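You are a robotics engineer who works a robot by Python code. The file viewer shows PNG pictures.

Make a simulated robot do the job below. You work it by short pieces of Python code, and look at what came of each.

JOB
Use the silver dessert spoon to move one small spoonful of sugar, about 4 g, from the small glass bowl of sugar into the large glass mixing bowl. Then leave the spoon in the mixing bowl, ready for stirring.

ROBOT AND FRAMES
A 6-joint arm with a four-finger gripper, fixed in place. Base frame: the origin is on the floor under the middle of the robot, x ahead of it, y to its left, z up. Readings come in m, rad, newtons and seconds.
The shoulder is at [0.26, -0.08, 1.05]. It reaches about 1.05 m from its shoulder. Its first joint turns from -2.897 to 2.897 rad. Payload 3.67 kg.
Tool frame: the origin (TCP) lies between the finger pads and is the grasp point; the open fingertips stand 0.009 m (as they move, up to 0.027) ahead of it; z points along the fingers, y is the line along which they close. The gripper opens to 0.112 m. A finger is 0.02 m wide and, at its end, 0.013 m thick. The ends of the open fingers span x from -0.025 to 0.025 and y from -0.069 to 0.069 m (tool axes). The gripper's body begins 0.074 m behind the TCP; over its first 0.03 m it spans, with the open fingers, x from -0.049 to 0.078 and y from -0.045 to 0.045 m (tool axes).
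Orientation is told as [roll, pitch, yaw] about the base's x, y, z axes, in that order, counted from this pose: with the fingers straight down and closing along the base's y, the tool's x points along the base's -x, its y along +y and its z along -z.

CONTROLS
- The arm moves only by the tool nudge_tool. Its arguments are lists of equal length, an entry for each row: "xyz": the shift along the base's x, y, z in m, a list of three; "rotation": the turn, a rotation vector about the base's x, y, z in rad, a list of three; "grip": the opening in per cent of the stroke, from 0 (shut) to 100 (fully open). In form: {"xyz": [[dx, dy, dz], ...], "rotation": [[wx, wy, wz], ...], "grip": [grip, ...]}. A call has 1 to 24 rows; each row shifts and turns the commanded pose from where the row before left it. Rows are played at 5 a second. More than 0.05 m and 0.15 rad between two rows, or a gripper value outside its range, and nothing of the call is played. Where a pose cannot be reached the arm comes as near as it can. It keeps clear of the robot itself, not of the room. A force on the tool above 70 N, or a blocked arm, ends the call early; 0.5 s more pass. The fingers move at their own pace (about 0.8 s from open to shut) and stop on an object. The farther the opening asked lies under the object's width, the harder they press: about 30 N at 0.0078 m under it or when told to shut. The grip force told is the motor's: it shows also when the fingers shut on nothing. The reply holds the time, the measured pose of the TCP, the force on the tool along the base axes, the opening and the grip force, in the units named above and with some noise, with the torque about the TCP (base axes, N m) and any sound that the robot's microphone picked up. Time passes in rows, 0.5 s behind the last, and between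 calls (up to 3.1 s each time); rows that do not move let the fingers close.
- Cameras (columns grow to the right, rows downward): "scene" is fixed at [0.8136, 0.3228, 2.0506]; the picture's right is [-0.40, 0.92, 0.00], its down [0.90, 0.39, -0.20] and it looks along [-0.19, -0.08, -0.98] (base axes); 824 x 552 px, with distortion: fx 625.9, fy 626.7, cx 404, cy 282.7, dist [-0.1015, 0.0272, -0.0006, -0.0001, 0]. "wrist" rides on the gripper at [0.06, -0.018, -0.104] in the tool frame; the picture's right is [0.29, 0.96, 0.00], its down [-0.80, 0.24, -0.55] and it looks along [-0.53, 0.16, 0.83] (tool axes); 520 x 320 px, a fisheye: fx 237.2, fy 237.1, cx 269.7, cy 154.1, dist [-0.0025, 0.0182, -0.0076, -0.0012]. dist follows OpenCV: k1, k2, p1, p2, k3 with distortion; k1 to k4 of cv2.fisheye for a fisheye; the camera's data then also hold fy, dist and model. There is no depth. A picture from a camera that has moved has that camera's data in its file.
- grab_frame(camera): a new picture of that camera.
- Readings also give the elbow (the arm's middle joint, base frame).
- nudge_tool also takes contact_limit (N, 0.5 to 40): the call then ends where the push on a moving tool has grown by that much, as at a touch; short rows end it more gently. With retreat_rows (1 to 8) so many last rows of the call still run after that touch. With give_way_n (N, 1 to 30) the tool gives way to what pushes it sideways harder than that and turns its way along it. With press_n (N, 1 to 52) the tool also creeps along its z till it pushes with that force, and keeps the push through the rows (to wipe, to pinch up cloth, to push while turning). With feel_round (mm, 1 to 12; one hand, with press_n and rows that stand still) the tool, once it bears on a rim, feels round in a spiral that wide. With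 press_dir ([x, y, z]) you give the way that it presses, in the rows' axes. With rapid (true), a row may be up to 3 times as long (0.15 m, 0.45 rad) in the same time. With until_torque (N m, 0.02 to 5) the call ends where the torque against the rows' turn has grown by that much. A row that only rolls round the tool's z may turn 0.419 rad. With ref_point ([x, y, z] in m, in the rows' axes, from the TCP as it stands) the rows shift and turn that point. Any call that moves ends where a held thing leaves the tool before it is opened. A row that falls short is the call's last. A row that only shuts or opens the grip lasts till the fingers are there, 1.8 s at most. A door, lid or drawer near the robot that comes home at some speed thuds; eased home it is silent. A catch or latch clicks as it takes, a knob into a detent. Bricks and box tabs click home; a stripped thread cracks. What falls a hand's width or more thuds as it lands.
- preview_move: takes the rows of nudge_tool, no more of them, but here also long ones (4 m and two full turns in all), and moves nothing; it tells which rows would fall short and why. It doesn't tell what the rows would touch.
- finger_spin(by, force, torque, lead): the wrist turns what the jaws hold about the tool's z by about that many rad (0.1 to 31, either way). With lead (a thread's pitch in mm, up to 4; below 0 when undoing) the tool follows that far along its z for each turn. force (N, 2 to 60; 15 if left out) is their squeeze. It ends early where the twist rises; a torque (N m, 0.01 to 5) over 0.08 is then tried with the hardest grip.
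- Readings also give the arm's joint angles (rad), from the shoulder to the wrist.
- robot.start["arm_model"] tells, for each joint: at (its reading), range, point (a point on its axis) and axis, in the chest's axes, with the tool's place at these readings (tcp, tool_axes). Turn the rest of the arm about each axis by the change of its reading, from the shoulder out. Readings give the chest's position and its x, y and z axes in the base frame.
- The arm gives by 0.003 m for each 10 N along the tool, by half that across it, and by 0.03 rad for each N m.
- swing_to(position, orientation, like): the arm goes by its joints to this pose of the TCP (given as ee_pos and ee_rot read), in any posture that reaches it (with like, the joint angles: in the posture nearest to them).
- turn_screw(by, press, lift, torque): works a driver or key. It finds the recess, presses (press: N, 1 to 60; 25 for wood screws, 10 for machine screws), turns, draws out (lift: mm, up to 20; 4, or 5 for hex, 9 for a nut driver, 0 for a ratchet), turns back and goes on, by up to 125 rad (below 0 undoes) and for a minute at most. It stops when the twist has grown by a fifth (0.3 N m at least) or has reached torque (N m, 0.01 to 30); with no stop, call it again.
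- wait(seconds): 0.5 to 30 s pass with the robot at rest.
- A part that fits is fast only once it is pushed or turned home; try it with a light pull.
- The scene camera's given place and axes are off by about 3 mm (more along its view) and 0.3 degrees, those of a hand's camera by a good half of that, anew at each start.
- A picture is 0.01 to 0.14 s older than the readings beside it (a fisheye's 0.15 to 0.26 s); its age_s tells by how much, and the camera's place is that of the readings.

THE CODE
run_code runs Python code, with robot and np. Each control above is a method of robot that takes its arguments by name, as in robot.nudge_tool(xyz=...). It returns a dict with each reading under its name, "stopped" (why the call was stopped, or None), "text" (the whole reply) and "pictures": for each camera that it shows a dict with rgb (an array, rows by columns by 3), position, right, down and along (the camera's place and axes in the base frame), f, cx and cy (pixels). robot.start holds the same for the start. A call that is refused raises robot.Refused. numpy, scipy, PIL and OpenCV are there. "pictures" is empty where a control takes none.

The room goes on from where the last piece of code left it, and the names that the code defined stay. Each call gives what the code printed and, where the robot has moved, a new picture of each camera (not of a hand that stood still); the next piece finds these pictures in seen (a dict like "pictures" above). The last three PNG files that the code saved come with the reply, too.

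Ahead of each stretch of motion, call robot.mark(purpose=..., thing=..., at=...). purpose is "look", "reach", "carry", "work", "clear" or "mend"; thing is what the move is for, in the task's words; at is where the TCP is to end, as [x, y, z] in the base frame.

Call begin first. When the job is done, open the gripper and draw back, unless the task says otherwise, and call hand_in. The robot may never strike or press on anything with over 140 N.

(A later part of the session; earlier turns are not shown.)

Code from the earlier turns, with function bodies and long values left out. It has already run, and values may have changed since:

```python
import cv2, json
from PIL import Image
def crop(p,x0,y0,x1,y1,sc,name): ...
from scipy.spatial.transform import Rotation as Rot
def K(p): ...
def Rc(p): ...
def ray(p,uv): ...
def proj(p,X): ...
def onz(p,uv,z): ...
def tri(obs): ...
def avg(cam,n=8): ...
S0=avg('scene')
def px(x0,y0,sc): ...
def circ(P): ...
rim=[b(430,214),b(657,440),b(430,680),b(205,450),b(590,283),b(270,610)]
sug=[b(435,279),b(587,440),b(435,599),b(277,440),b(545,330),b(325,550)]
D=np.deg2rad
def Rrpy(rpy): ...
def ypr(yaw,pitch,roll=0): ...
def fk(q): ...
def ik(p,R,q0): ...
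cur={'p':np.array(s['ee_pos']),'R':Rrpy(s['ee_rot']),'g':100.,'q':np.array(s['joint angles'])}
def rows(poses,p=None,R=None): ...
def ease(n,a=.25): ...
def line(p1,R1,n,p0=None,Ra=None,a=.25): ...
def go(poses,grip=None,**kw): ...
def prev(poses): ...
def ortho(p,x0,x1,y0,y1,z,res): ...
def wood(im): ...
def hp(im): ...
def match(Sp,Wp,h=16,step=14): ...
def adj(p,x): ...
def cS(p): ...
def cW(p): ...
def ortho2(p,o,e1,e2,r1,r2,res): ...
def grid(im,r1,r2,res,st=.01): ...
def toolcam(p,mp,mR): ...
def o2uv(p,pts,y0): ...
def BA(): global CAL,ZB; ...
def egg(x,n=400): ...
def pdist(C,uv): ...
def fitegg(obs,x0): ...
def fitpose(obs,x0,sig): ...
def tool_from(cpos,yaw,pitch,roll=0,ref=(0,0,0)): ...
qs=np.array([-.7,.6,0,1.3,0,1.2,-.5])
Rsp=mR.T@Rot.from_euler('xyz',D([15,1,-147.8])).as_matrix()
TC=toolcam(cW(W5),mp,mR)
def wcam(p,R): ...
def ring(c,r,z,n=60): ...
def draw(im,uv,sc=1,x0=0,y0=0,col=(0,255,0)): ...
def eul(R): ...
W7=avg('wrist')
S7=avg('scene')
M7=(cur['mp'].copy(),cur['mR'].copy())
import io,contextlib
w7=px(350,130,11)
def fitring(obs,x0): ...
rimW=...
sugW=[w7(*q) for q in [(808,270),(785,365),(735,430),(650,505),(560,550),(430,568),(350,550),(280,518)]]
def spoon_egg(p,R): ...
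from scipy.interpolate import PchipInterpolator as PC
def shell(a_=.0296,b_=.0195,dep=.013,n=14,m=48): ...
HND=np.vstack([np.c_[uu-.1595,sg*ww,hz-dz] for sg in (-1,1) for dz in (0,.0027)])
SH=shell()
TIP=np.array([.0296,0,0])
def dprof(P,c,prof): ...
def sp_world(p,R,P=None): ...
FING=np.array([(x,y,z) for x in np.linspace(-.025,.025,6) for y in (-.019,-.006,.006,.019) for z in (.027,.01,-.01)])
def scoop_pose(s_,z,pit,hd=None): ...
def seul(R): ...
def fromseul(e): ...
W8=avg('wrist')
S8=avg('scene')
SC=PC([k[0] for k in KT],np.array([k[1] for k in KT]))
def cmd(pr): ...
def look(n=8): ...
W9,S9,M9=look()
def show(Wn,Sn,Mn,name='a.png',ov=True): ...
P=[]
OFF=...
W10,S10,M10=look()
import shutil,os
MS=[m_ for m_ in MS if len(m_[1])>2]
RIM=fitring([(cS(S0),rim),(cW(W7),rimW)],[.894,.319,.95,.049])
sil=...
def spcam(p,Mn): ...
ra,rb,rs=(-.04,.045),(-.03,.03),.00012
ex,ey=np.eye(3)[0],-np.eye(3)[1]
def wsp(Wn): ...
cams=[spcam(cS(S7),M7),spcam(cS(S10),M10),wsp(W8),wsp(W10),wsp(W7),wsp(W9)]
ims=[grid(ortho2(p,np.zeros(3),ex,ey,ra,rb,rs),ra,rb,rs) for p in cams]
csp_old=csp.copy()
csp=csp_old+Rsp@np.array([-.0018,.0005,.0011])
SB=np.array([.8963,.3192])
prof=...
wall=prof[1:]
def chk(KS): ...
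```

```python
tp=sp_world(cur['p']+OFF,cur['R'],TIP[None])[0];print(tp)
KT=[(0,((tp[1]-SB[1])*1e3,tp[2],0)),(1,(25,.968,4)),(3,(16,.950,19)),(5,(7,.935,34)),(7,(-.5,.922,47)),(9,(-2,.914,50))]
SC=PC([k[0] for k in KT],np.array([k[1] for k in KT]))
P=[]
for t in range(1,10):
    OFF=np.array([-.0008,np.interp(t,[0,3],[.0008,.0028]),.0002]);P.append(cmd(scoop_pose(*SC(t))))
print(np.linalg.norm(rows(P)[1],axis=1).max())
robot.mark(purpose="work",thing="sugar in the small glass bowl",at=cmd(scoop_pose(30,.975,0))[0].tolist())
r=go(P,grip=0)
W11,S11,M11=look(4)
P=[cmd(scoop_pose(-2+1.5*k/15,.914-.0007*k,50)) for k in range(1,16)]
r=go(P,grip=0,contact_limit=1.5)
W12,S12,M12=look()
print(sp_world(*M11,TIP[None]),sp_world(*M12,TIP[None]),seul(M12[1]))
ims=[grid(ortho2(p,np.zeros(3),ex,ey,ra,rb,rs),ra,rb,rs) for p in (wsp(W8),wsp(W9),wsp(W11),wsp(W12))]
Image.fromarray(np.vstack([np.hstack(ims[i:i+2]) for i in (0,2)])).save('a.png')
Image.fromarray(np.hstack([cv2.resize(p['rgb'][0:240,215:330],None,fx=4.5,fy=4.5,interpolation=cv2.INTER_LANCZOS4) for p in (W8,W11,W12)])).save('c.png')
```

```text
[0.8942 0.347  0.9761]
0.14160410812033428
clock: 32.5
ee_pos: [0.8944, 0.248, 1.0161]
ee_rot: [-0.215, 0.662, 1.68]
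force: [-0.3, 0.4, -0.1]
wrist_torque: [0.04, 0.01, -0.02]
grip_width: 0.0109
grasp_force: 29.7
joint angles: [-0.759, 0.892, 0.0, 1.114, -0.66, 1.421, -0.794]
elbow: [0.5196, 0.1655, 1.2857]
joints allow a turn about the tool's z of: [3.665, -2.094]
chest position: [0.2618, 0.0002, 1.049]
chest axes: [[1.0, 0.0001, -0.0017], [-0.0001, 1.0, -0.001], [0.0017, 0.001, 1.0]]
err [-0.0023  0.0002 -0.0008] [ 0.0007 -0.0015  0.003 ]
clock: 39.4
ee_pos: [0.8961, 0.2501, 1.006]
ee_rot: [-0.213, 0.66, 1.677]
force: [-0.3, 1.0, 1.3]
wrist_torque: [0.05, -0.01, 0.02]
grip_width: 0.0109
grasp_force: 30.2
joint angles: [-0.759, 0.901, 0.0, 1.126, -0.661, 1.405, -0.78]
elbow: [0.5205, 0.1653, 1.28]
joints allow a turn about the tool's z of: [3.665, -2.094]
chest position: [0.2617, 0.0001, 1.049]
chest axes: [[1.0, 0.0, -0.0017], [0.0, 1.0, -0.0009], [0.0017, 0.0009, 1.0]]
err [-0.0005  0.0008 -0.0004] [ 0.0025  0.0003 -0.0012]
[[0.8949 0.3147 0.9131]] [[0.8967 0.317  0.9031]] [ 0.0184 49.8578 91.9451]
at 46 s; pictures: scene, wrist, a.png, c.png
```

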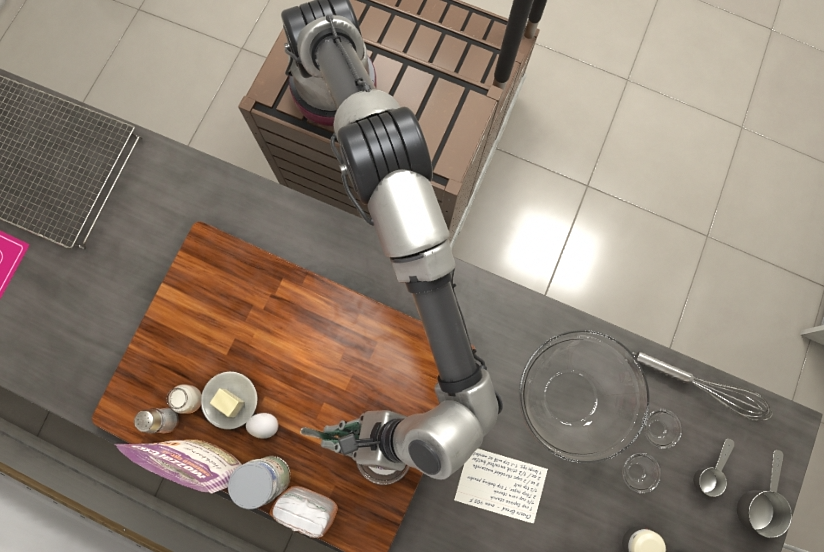

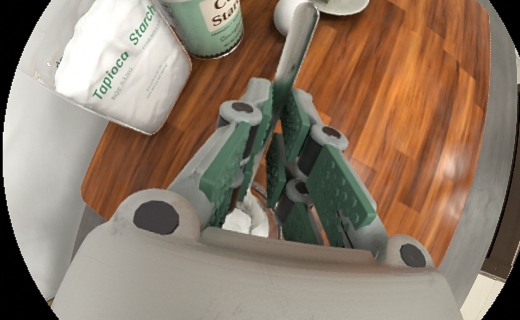

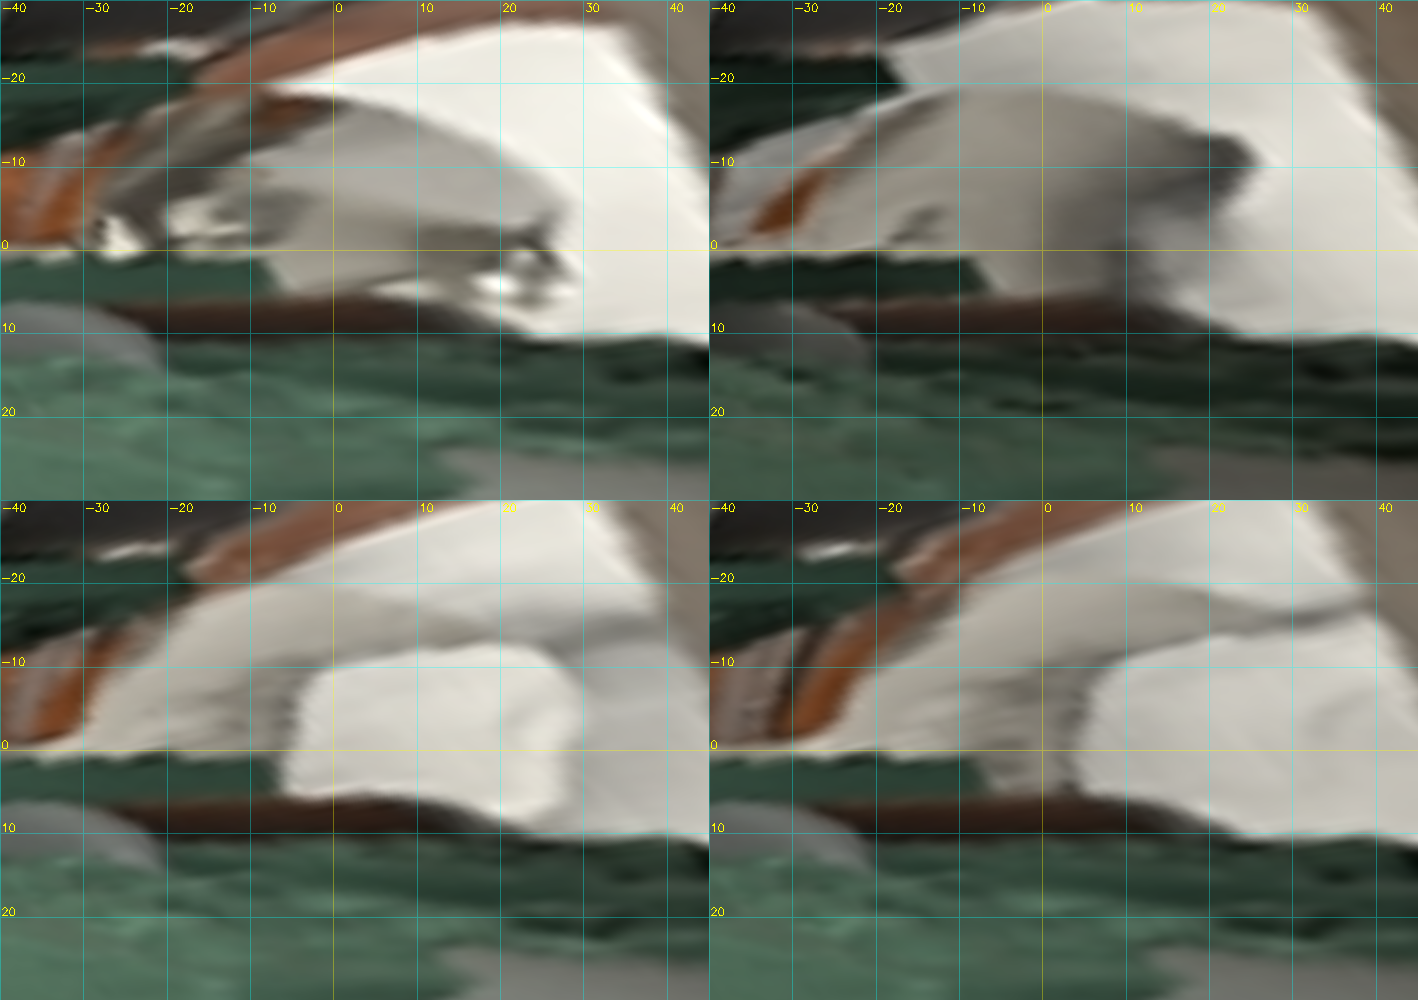

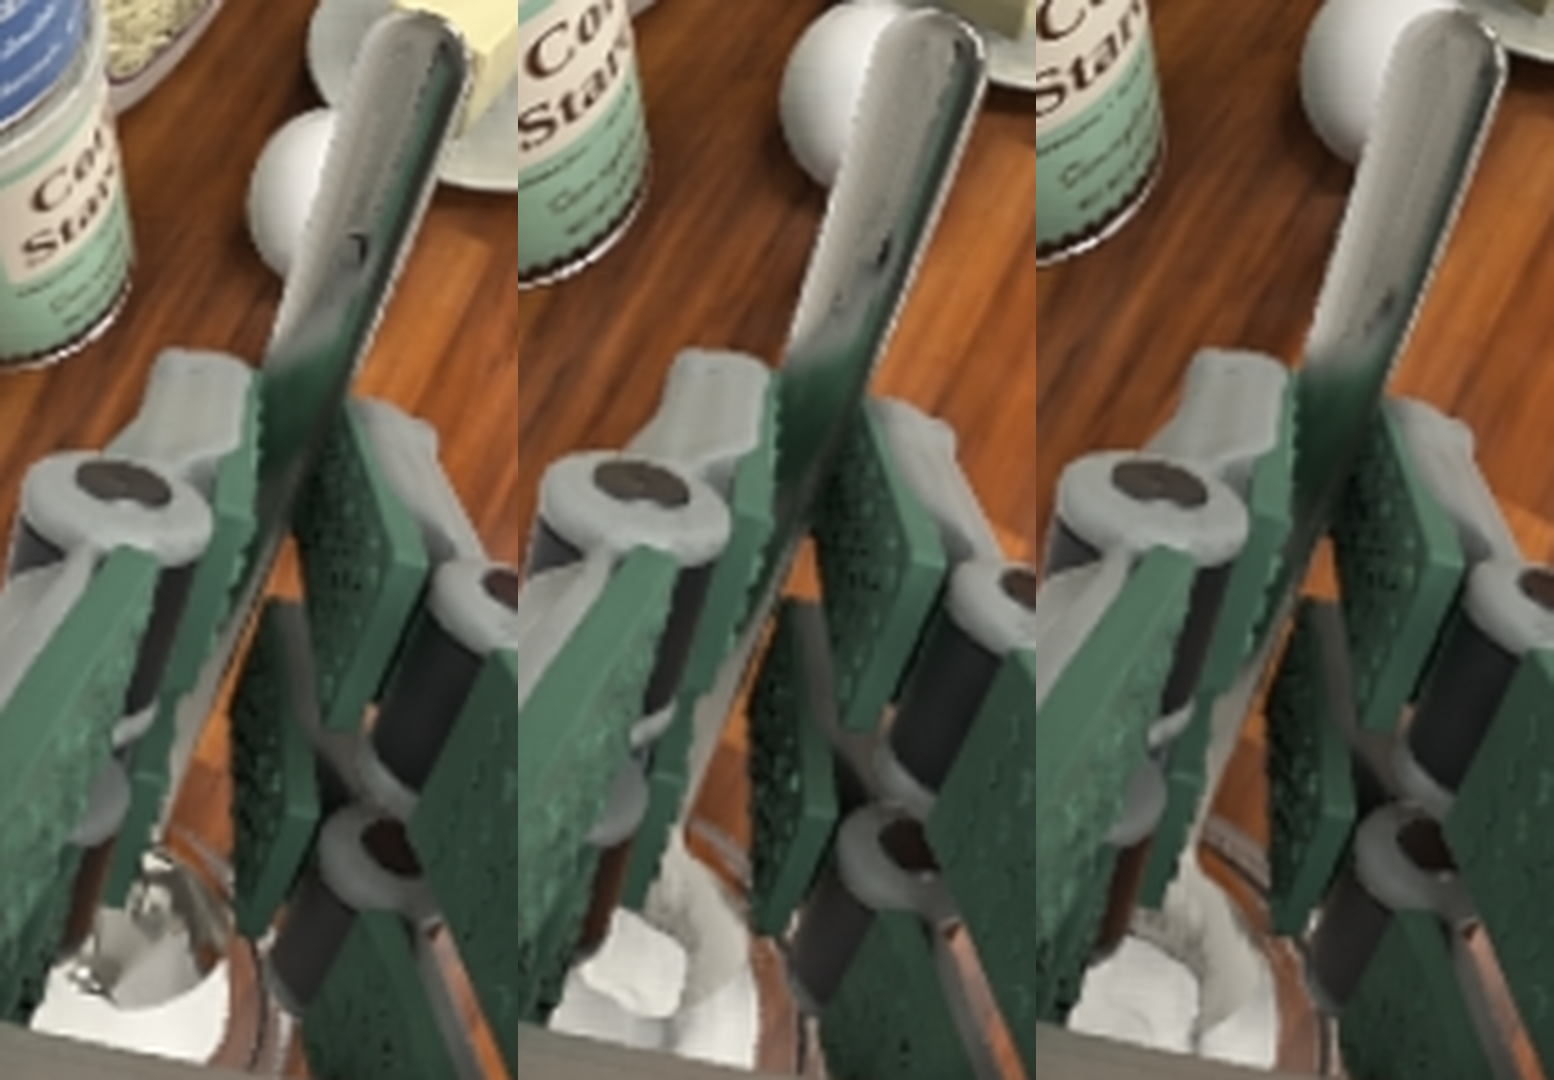

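```python
r=robot.wait(seconds=1.0);print(r['text'])
cur['mp']=np.array(r['ee_pos']);cur['mR']=Rrpy(r['ee_rot'])
W13,S13,M13=look(4)
def stretch(im,lo=90,hi=240): return np.clip((im.astype(float)-lo)/(hi-lo)*255,0,255).astype(np.uint8)
csp1,Rsp1=csp.copy(),Rsp.copy()
PIV=np.array([.019,0,.0225])
def setpiv(deg):
    global csp,Rsp
    Q=Rot.from_rotvec([0,-D(deg),0]).as_matrix();csp=PIV+Q@(csp1-PIV);Rsp=Q@Rsp1
ra=(-.055,.045);rs=.00014
ims=[]
for Wn,dg in ((W8,0),(W11,0),(W12,2.5),(W13,2.5)):
    setpiv(dg);im=grid(stretch(ortho2(wsp(Wn),np.zeros(3),ex,ey,ra,rb,rs),30),ra,rb,rs);eg=egg(np.r_[0,0,0,0,0,0,.0296,.0195,.15]);draw(im,np.c_[(eg[:,0]-ra[0])/rs,(-eg[:,1]-rb[0])/rs]);ims.append(im)
Image.fromarray(np.vstack([np.hstack(ims[i:i+2]) for i in (0,2)])).save('a.png')
print(csp1,csp,sp_world(*M13,TIP[None]),sp_world(cur['p'],cur['R'],TIP[None]),seul(M13[1]))
Image.fromarray(np.hstack([cv2.resize(p['rgb'][415:495,345:425],None,fx=9,fy=9,interpolation=cv2.INTER_LANCZOS4) for p in (S8,S13)])).save('b.png')
```

```text
clock: 50.4
ee_pos: [0.8961, 0.2501, 1.0059]
ee_rot: [-0.216, 0.66, 1.676]
force: [-0.7, 0.0, 0.8]
mean force: [0.16, -0.17, 0.41]
wrist_torque: [0.01, 0.03, 0.0]
grip_width: 0.0109
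grasp_force: 29.4
joint angles: [-0.759, 0.901, 0.0, 1.124, -0.661, 1.405, -0.78]
elbow: [0.5205, 0.1653, 1.28]
chest position: [0.2618, 0.0001, 1.049]
chest axes: [[1.0, 0.0, -0.0017], [0.0, 1.0, -0.0009], [0.0017, 0.0009, 1.0]]
[-0.0867  0.0011  0.0349] [-0.0871  0.0011  0.0303] [[0.8952 0.3209 0.9071]] [[0.8954 0.3198 0.9074]] [ 0.5434 47.4323 92.8078]
at 54 s; pictures: scene, wrist, a.png, b.png
```

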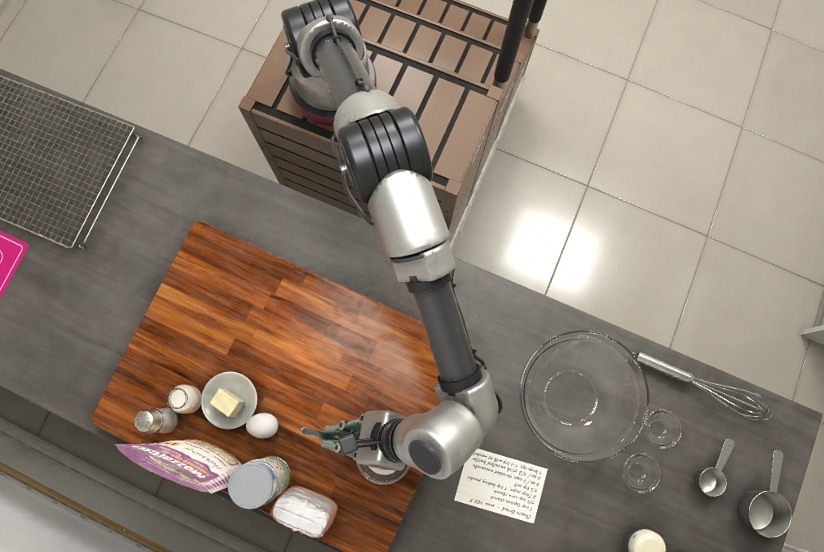

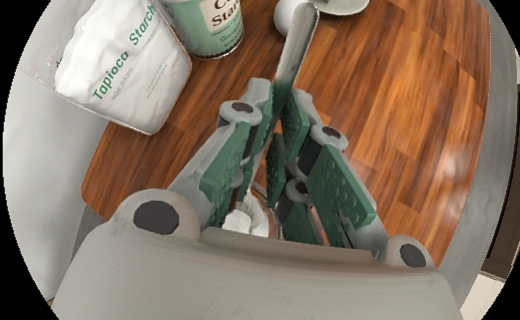

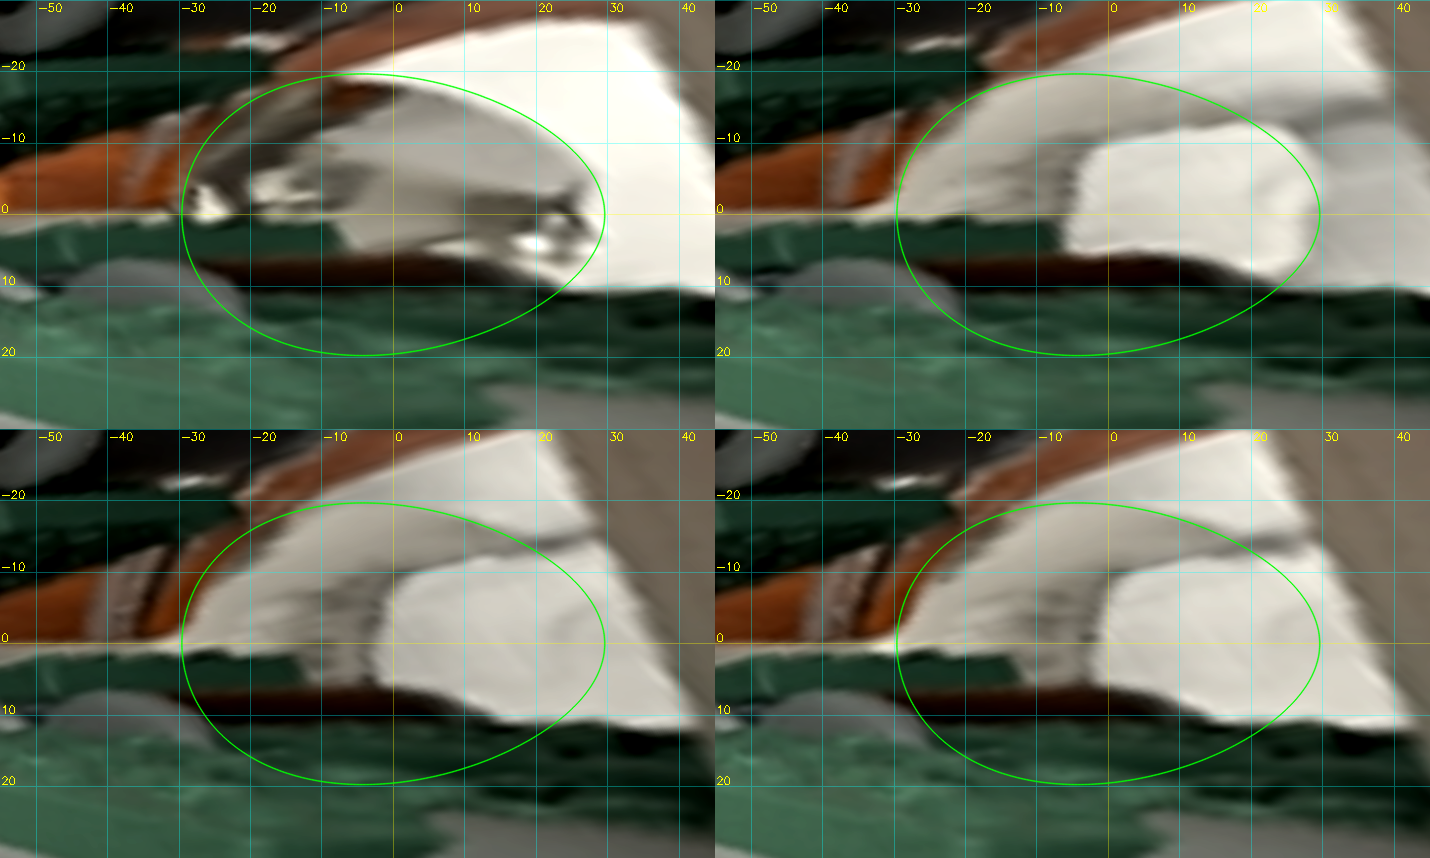

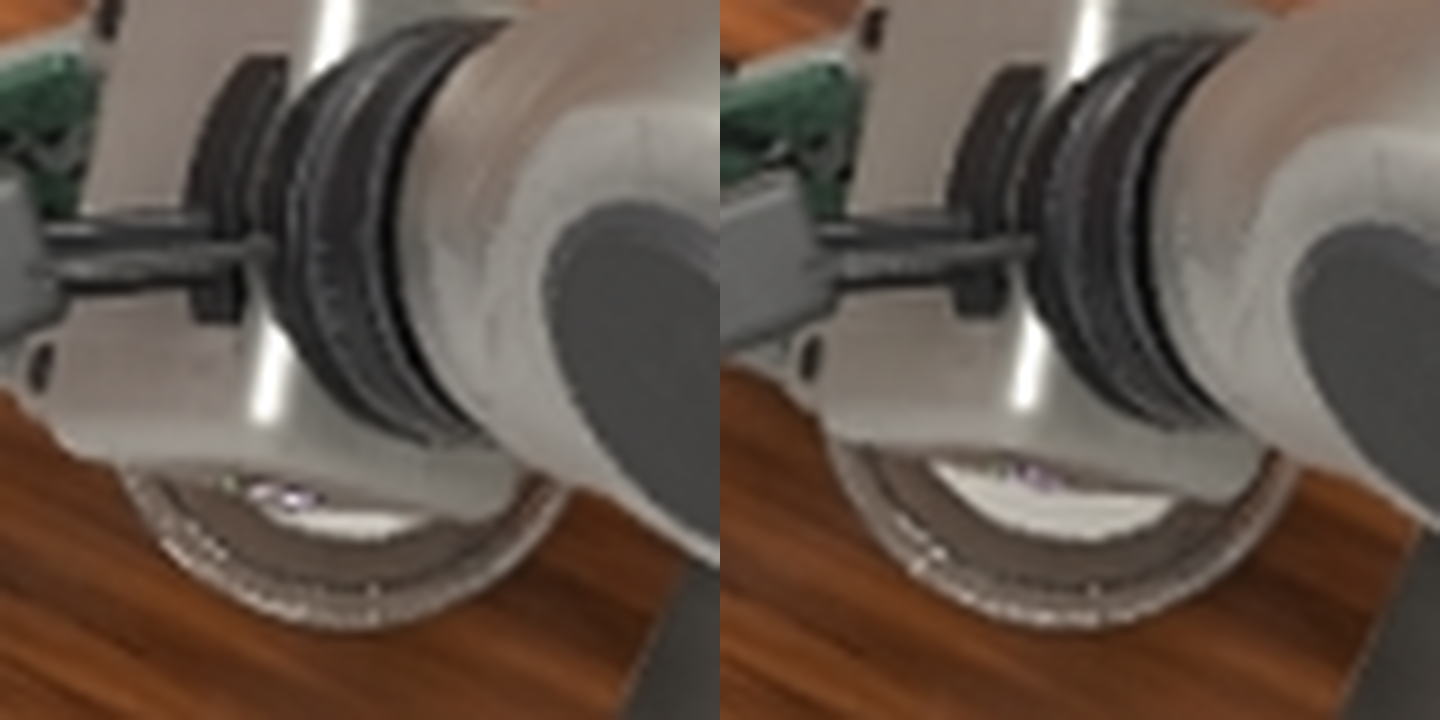

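```python
setpiv(2.6)
KT=[(0,(1,.9075,47.4)),(3,(8,.9075,41)),(6,(14,.9077,36.5)),(8,(19,.9084,33)),(10,(23.5,.9102,29.5)),(12,(28,.914,25.3)),(14,(32,.920,20.3)),(16,(34.5,.928,14.8)),(18,(35,.940,7)),(20,(32,.956,0)),(23,(30,.975,-2))]
chk([k[1] for k in KT])
SC=PC([k[0] for k in KT],np.array([k[1] for k in KT]))
OFF=np.array([-.0005,.0003,-.0001])
P=[cmd(scoop_pose(*SC(t),hd=np.interp(t,[0,8],[92.8,92]))) for t in range(1,24)]
hc=min(np.abs(dprof(sp_world(p,R,HND),SB,prof)).min() for p,R in P);fc=min(np.abs(dprof(FING@R.T+p,SB,prof)).min() for p,R in P);print(hc,fc)
assert hc>.0022 and fc>.0035
r=go(P,grip=0)
W14,S14,M14=look()
show(W14,S14,M14);show(W14,S14,M14,'b.png',False);print(sp_world(*M14,TIP[None]),seul(M14[1]))
def sportho(cams,name):
    ims=[]
    for p in cams:
        im=grid(ortho2(p,np.zeros(3),ex,ey,ra,rb,rs),ra,rb,rs);eg=egg(np.r_[0,0,0,0,0,0,.0296,.0195,.15]);draw(im,np.c_[(eg[:,0]-ra[0])/rs,(-eg[:,1]-rb[0])/rs]);ims.append(im)
    Image.fromarray(np.vstack([np.hstack(ims[i:i+2]) for i in range(0,len(ims),2)])).save(name)
sportho([spcam(cS(S14),M14),wsp(W14)],'c.png')
```

```text
[ 1.      0.9075 47.4   ] near 4.1 far 15.1 handle 6.7 fing 31.2 low 0.9074 0.0
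[ 8.      0.9075 41.    ] near 6.3 far 10.7 handle 6.2 fing 24.8 low 0.9069 0.0
[14.      0.9077 36.5   ] near 8.8 far 5.9 handle 5.2 fing 19.6 low 0.9066 0.0
[19.      0.9084 33.    ] near 10.8 far 3.5 handle 4.4 fing 15.5 low 0.9067 0.0
[23.5     0.9102 29.5   ] near 12.0 far 2.7 handle 3.6 fing 12.3 low 0.9078 0.0
[28.     0.914 25.3  ] near 14.6 far 2.4 handle 3.4 fing 9.9 low 0.9107 0.0
[32.    0.92 20.3 ] near 18.6 far 3.0 handle 3.4 fing 8.2 low 0.9153 0.0
[34.5    0.928 14.8  ] near 20.8 far 4.3 handle 4.0 fing 7.6 low 0.9215 0.0
[35.    0.94  7.  ] near 20.9 far 8.2 handle 5.0 fing 8.3 low 0.9304 0.0
[32.     0.956  0.   ] near 21.1 far 17.3 handle 11.1 fing 11.4 low 0.9430 0.0
[30.     0.975 -2.   ] near 31.5 far 32.2 handle 27.3 fing 21.4 low 0.9610 0.0
0.0032118045834458376 0.007846277070738927
clock: 63.2
ee_pos: [0.8959, 0.2282, 0.9861]
ee_rot: [-0.268, -0.201, 1.65]
force: [0.1, -0.1, -0.8]
wrist_torque: [-0.04, 0.01, 0.03]
grip_width: 0.0105
grasp_force: 29.9
joint angles: [-0.531, 0.634, 0.0, 1.457, 0.084, 0.724, -1.145]
elbow: [0.5016, 0.0643, 1.3672]
joints allow a turn about the tool's z of: [4.014, -1.745]
chest position: [0.2618, -0.0004, 1.049]
chest axes: [[1.0, 0.0, -0.0017], [0.0, 1.0, -0.0005], [0.0017, 0.0005, 1.0]]
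err [-0.0014  0.0003  0.0006] [ 0.0012  0.0012 -0.0019]
[[0.8946 0.3492 0.9758]] [ 0.0672 -2.0732 91.8879]
at 63 s; pictures: scene, wrist, a.png, b.png, c.png
```

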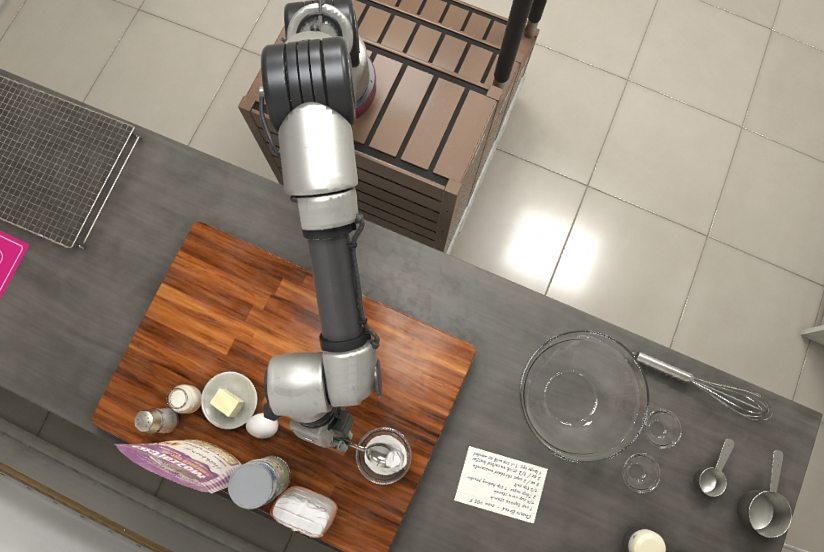

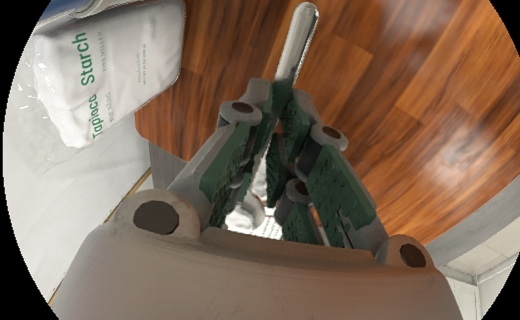

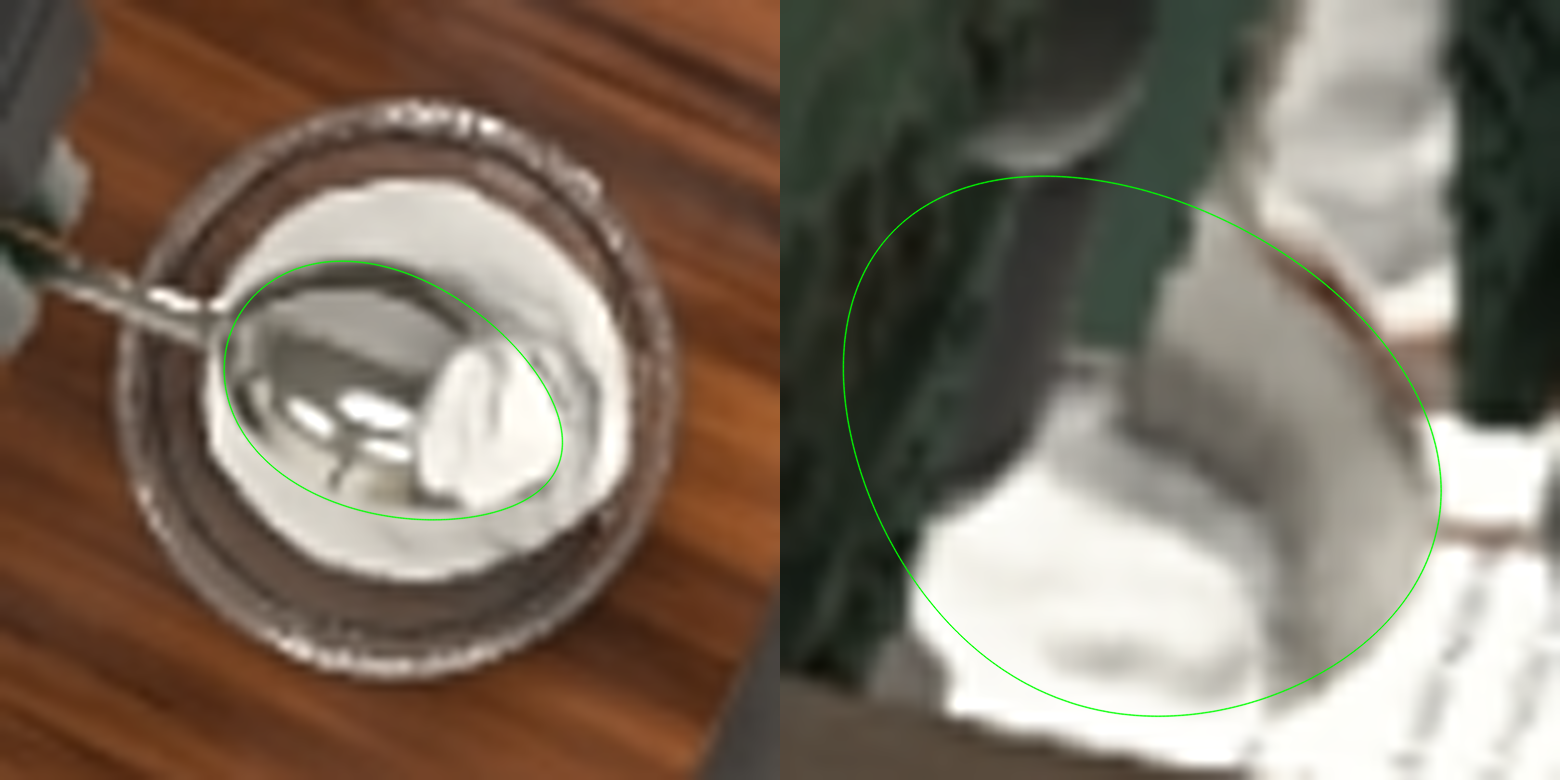

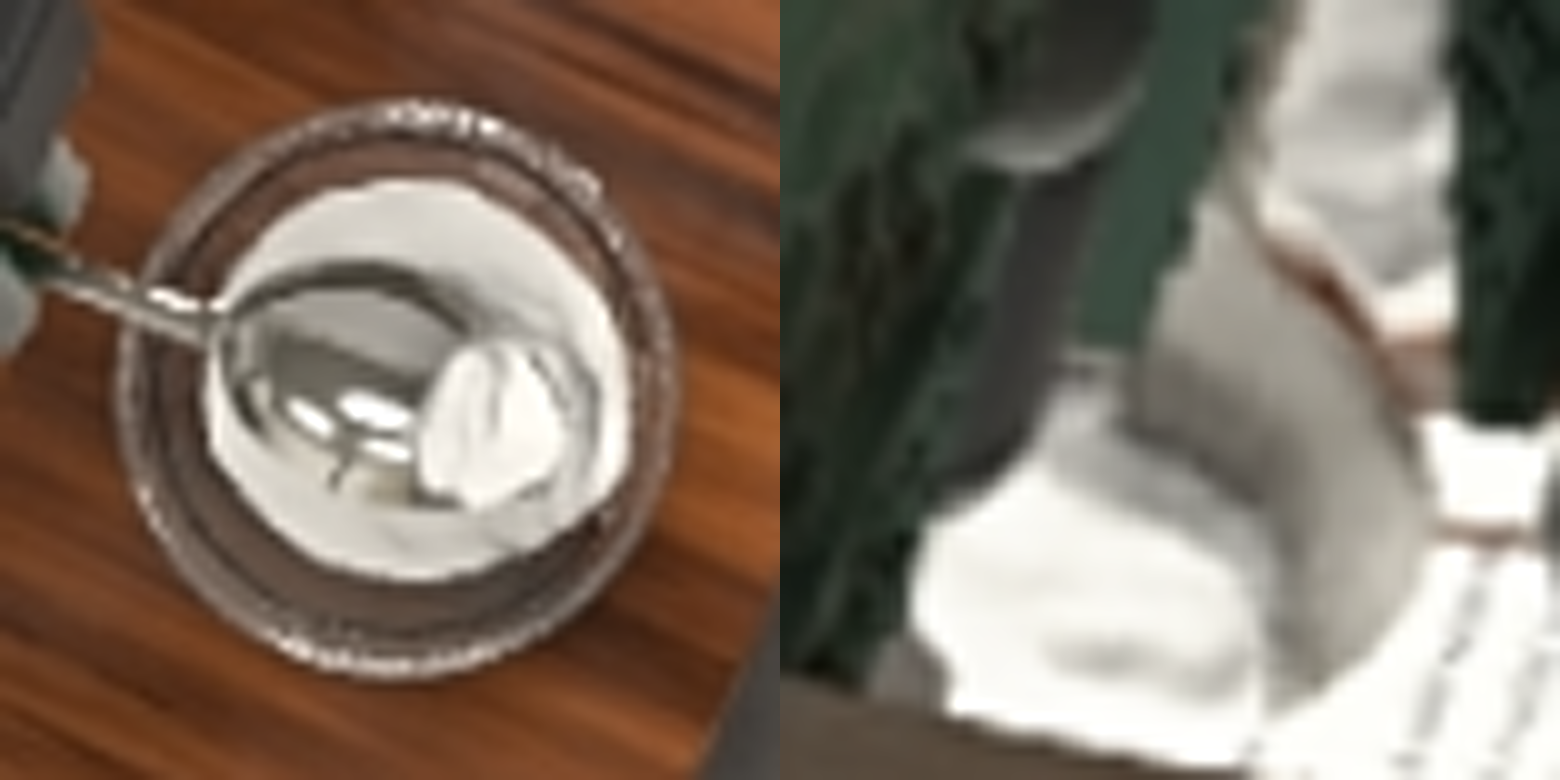

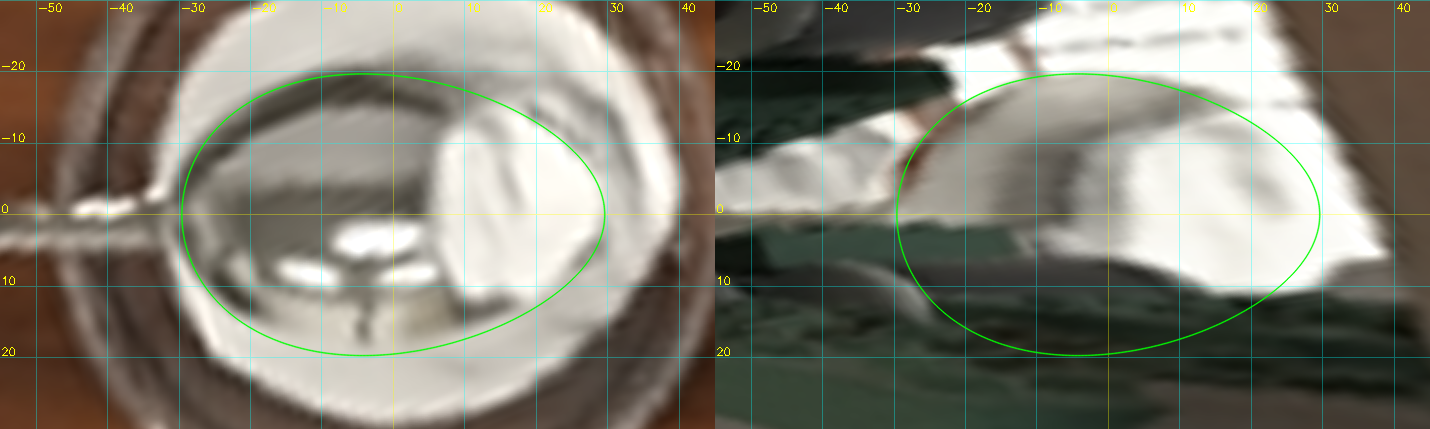

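```python
W14,S14,M14=look(16)
def st(p,lo,hi): q=dict(p);q['rgb']=stretch(p['rgb'],lo,hi);return q
sportho([st(spcam(cS(S14),M14),190,255),st(wsp(W14),190,255),spcam(cS(S14),M14),wsp(W14)],'c.png')
Image.fromarray(np.hstack([cv2.resize(p['rgb'][0:180,245:330],None,fx=6,fy=6,interpolation=cv2.INTER_LANCZOS4) for p in (W10,W13,W14)])).save('a.png')
Image.fromarray(np.hstack([cv2.resize(stretch(p['rgb'][425:487,353:415],150,255),None,fx=12,fy=12,interpolation=cv2.INTER_CUBIC) for p in (S10,S14)])).save('b.png')
for hd in (92,75,60,50):
    q=cur['q']
    for pit,z in ((-2,.975),(-12,.99),(-24,1.005)):
        p,R=tool_from(np.r_[SB,z],hd,pit);q,e=ik(p,R,q);print(hd,pit,q,round(e,4),sp_world(p,R)[:,2].min())
for hd in (55,50,45,40):
    for k in ((8,.92,38),(10,.908,39),(19,.9085,33)):
        q,e=ik(*scoop_pose(*k,hd=hd),qs);print(hd,k,q,round(e,4))
```

```text
92 -2 [-0.5281  0.6427  0.      1.4445  0.0879  0.7281 -1.1528] 0.0 0.9512679485124644
92 -12 [-0.4656  0.6305  0.      1.4572  0.3648  0.681  -1.3774] 0.0 0.9390586343355275
92 -24 [-0.3851  0.641   0.      1.4625  0.7293  0.686  -1.6815] 0.0 0.9235203052846707
75 -2 [-0.5934  0.5846  0.      1.5818 -0.0984  0.6499 -0.6661] 0.0 0.9512679485124644
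75 -12 [-0.5489  0.5501  0.      1.6418  0.1384  0.4967 -0.8624] 0.0 0.9390586343355275
75 -24 [-0.4778  0.5425  0.      1.6609  0.6239  0.4016 -1.3105] 0.0 0.9235203052846707
60 -2 [-0.6562  0.5611  0.      1.6507 -0.2644  0.6536 -0.2221] 0.0 0.9512679485124644
60 -12 [-0.6313  0.5082  0.      1.7754 -0.2178  0.4132 -0.2317] 0.0 0.9390586343355275
60 -24 [-0.6043  0.4846  0.      1.8666  0.0086  0.1473 -0.4176] 0.0 0.9235203052846707
50 -2 [-0.6978  0.5614  0.      1.6628 -0.3452  0.6941  0.0477] 0.0 0.9512679485124644
50 -12 [-0.6806  0.4985  0.      1.8276 -0.4524  0.4284  0.1888] 0.0 0.9390586343355275
50 -24 [-0.4978  0.4512  0.      2.0651 -1.9651  0.0429  1.6108] 0.0 0.9235203052846707
55 (8, 0.92, 38) [-0.7377  0.9855  0.      0.8693 -0.3597  1.7005 -0.3057] 0.0
55 (10, 0.908, 39) [-0.7396  1.0196  0.      0.8345 -0.3634  1.7182 -0.3093] 0.0
55 (19, 0.9085, 33) [-0.7341  0.9413  0.      0.9823 -0.3399  1.5527 -0.2617] 0.0
50 (8, 0.92, 38) [-0.7368  1.0125  0.      0.8099 -0.3261  1.7592 -0.2374] 0.0
50 (10, 0.908, 39) [-0.7379  1.049   0.      0.7696 -0.3291  1.7796 -0.2426] 0.0
50 (19, 0.9085, 33) [-0.7347  0.9627  0.      0.9351 -0.3101  1.6037 -0.1916] 0.0
45 (8, 0.92, 38) [-0.7351  1.0417  0.      0.7454 -0.2911  1.8182 -0.1671] 0.0
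45 (10, 0.908, 39) [-0.7355  1.0812  0.      0.6984 -0.2936  1.8422 -0.174 ] 0.0
45 (19, 0.9085, 33) [-0.7345  0.9854  0.      0.8848 -0.2792  1.6543 -0.1202] 0.0
40 (8, 0.92, 38) [-0.7328  1.0738  0.      0.6743 -0.2546  1.8783 -0.0946] 0.0
40 (10, 0.908, 39) [-0.7324  1.1174  0.      0.6182 -0.2568  1.9071 -0.1031] 0.0
40 (19, 0.9085, 33) [-0.7336  1.0094  0.      0.8312 -0.247   1.7045 -0.0474] 0.0
at 63 s; pictures: c.png, a.png, b.png
```

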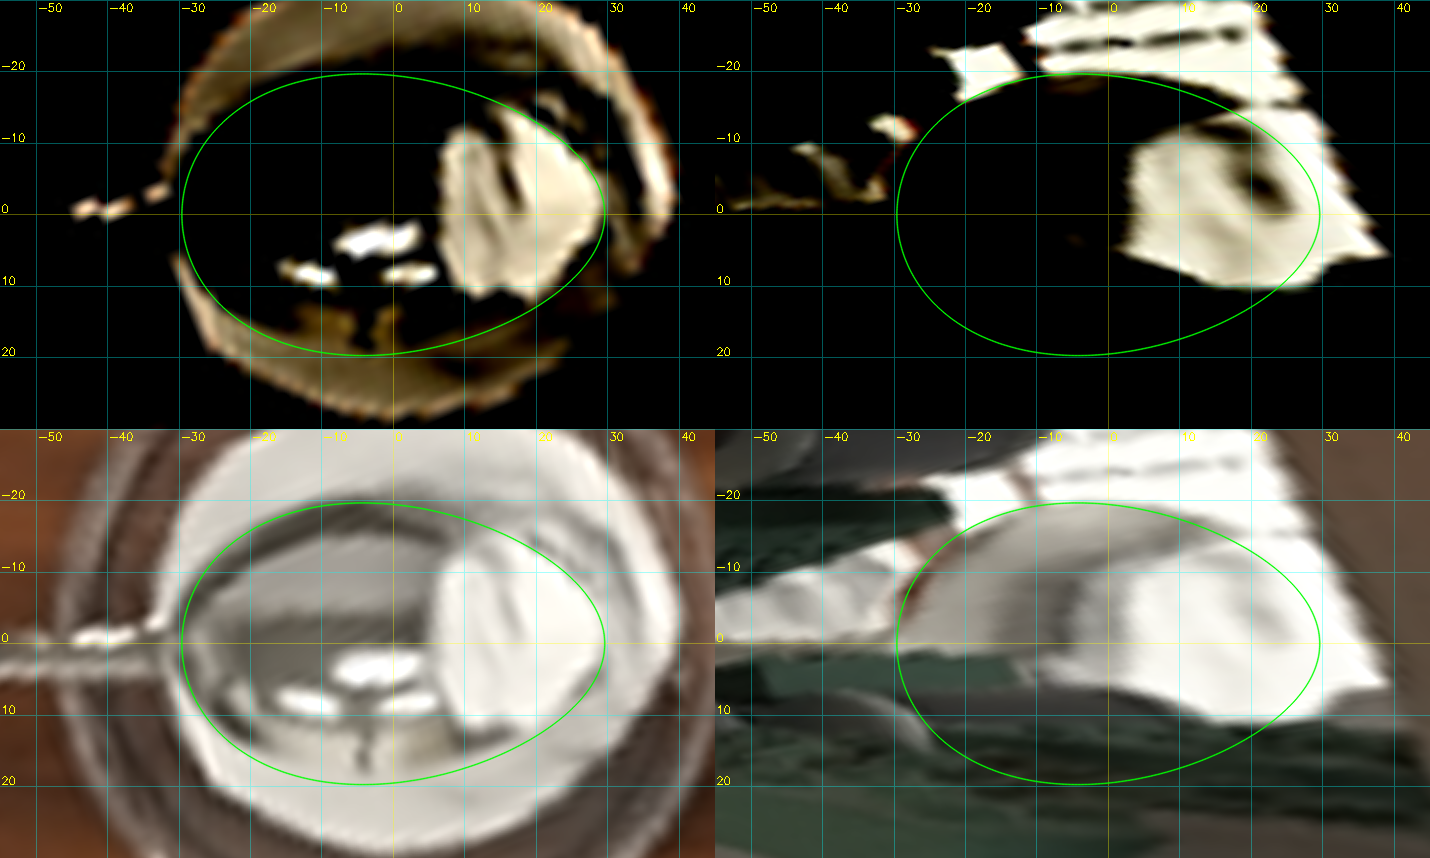

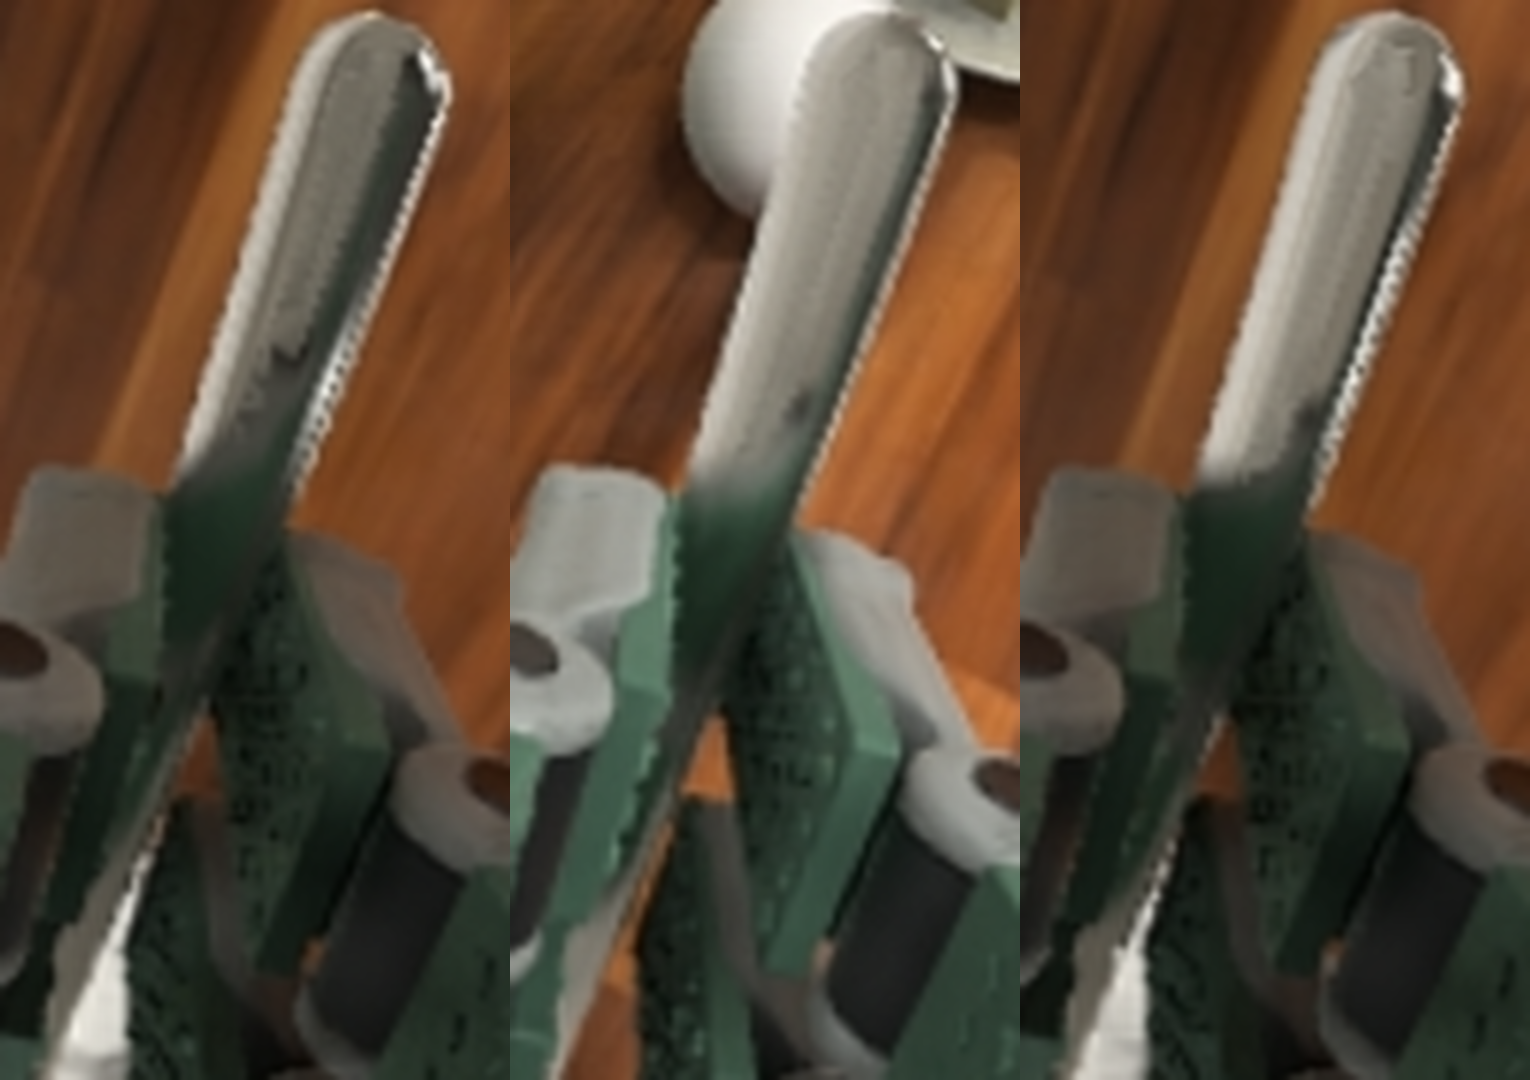

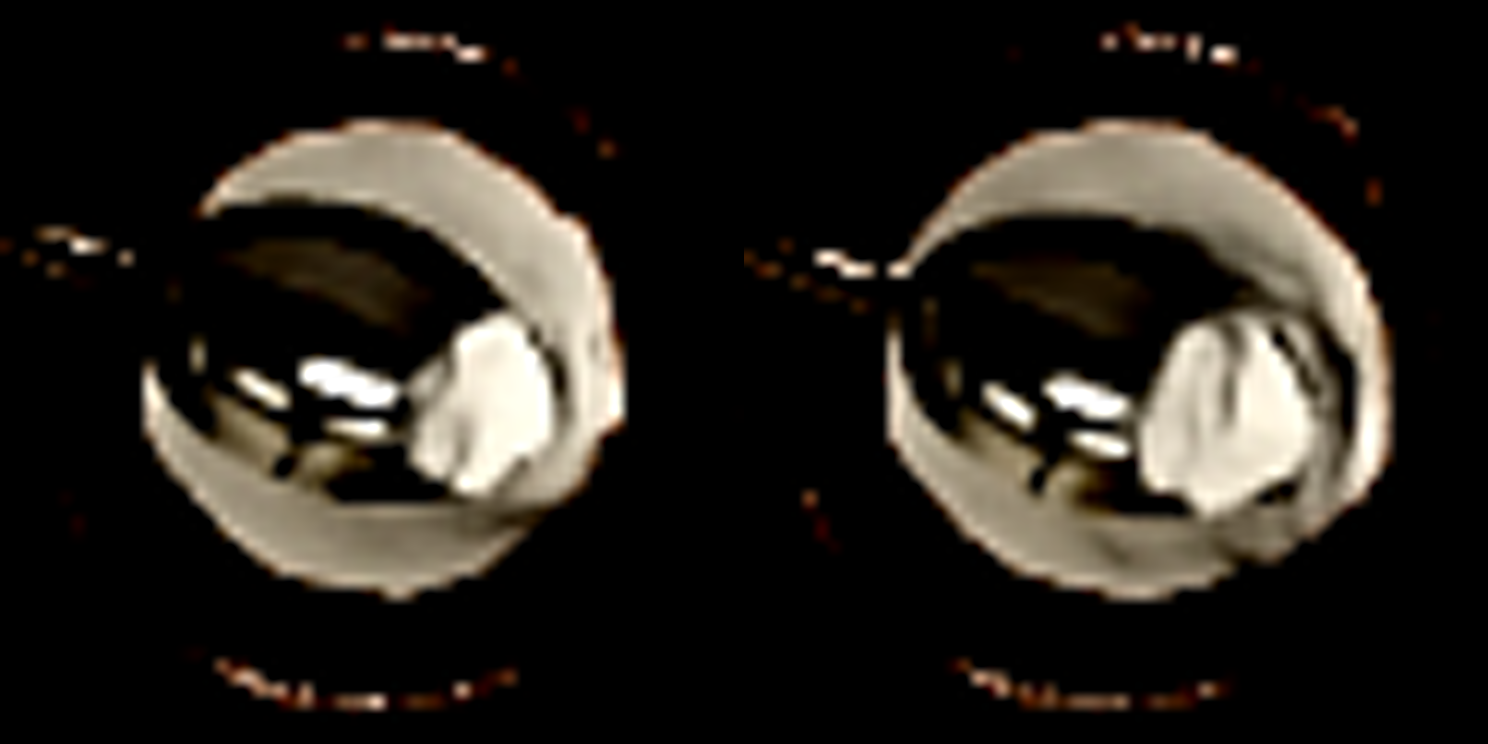

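```python
c0=sp_world(cur['p'],cur['R'],np.zeros((1,3)))[0];c1=np.r_[SB+[.001,0],1.002]
P=[tool_from(c0+(c1-c0)*t,92-14*t,-2-20*t) for t in ease(7,.3)]
print(min(sp_world(*k)[:,2].min() for k in P),min(np.abs(dprof(np.vstack([FING@R.T+p,sp_world(p,R)]),SB,prof)).min() for p,R in P))
robot.mark(purpose="work",thing="sugar in the silver dessert spoon",at=P[-1][0].tolist())
r=go(P,grip=0)
W15,S15,M15=look(12)
show(W15,S15,M15,'b.png',False)
sportho([st(spcam(cS(S15),M15),170,255),st(wsp(W15),170,255),spcam(cS(S15),M15),wsp(W15)],'c.png');print(spcam(cS(S15),M15)['position'],wsp(W15)['position'])
```

```text
0.9253971477767307 0.0216431666797826
clock: 64.9
ee_pos: [0.8748, 0.2328, 0.9823]
ee_rot: [-0.292, -0.548, 1.415]
force: [-0.4, 0.6, -0.7]
wrist_torque: [-0.03, -0.03, -0.04]
grip_width: 0.0105
grasp_force: 30.5
joint angles: [-0.475, 0.548, 0.0, 1.637, 0.571, 0.45, -1.314]
elbow: [0.4866, 0.0354, 1.3925]
joints allow a turn about the tool's z of: [4.363, -1.571]
chest position: [0.2618, 0.0006, 1.049]
chest axes: [[1.0, 0.0, -0.0017], [0.0, 1.0, -0.0003], [0.0017, 0.0003, 1.0]]
err [-0.0012  0.0009  0.0008] [-0.0009 -0.0035 -0.0019]
[0.3806 0.0761 0.9794] [-0.1668  0.0093  0.1075]
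at 66 s; pictures: scene, wrist, b.png, c.png
```

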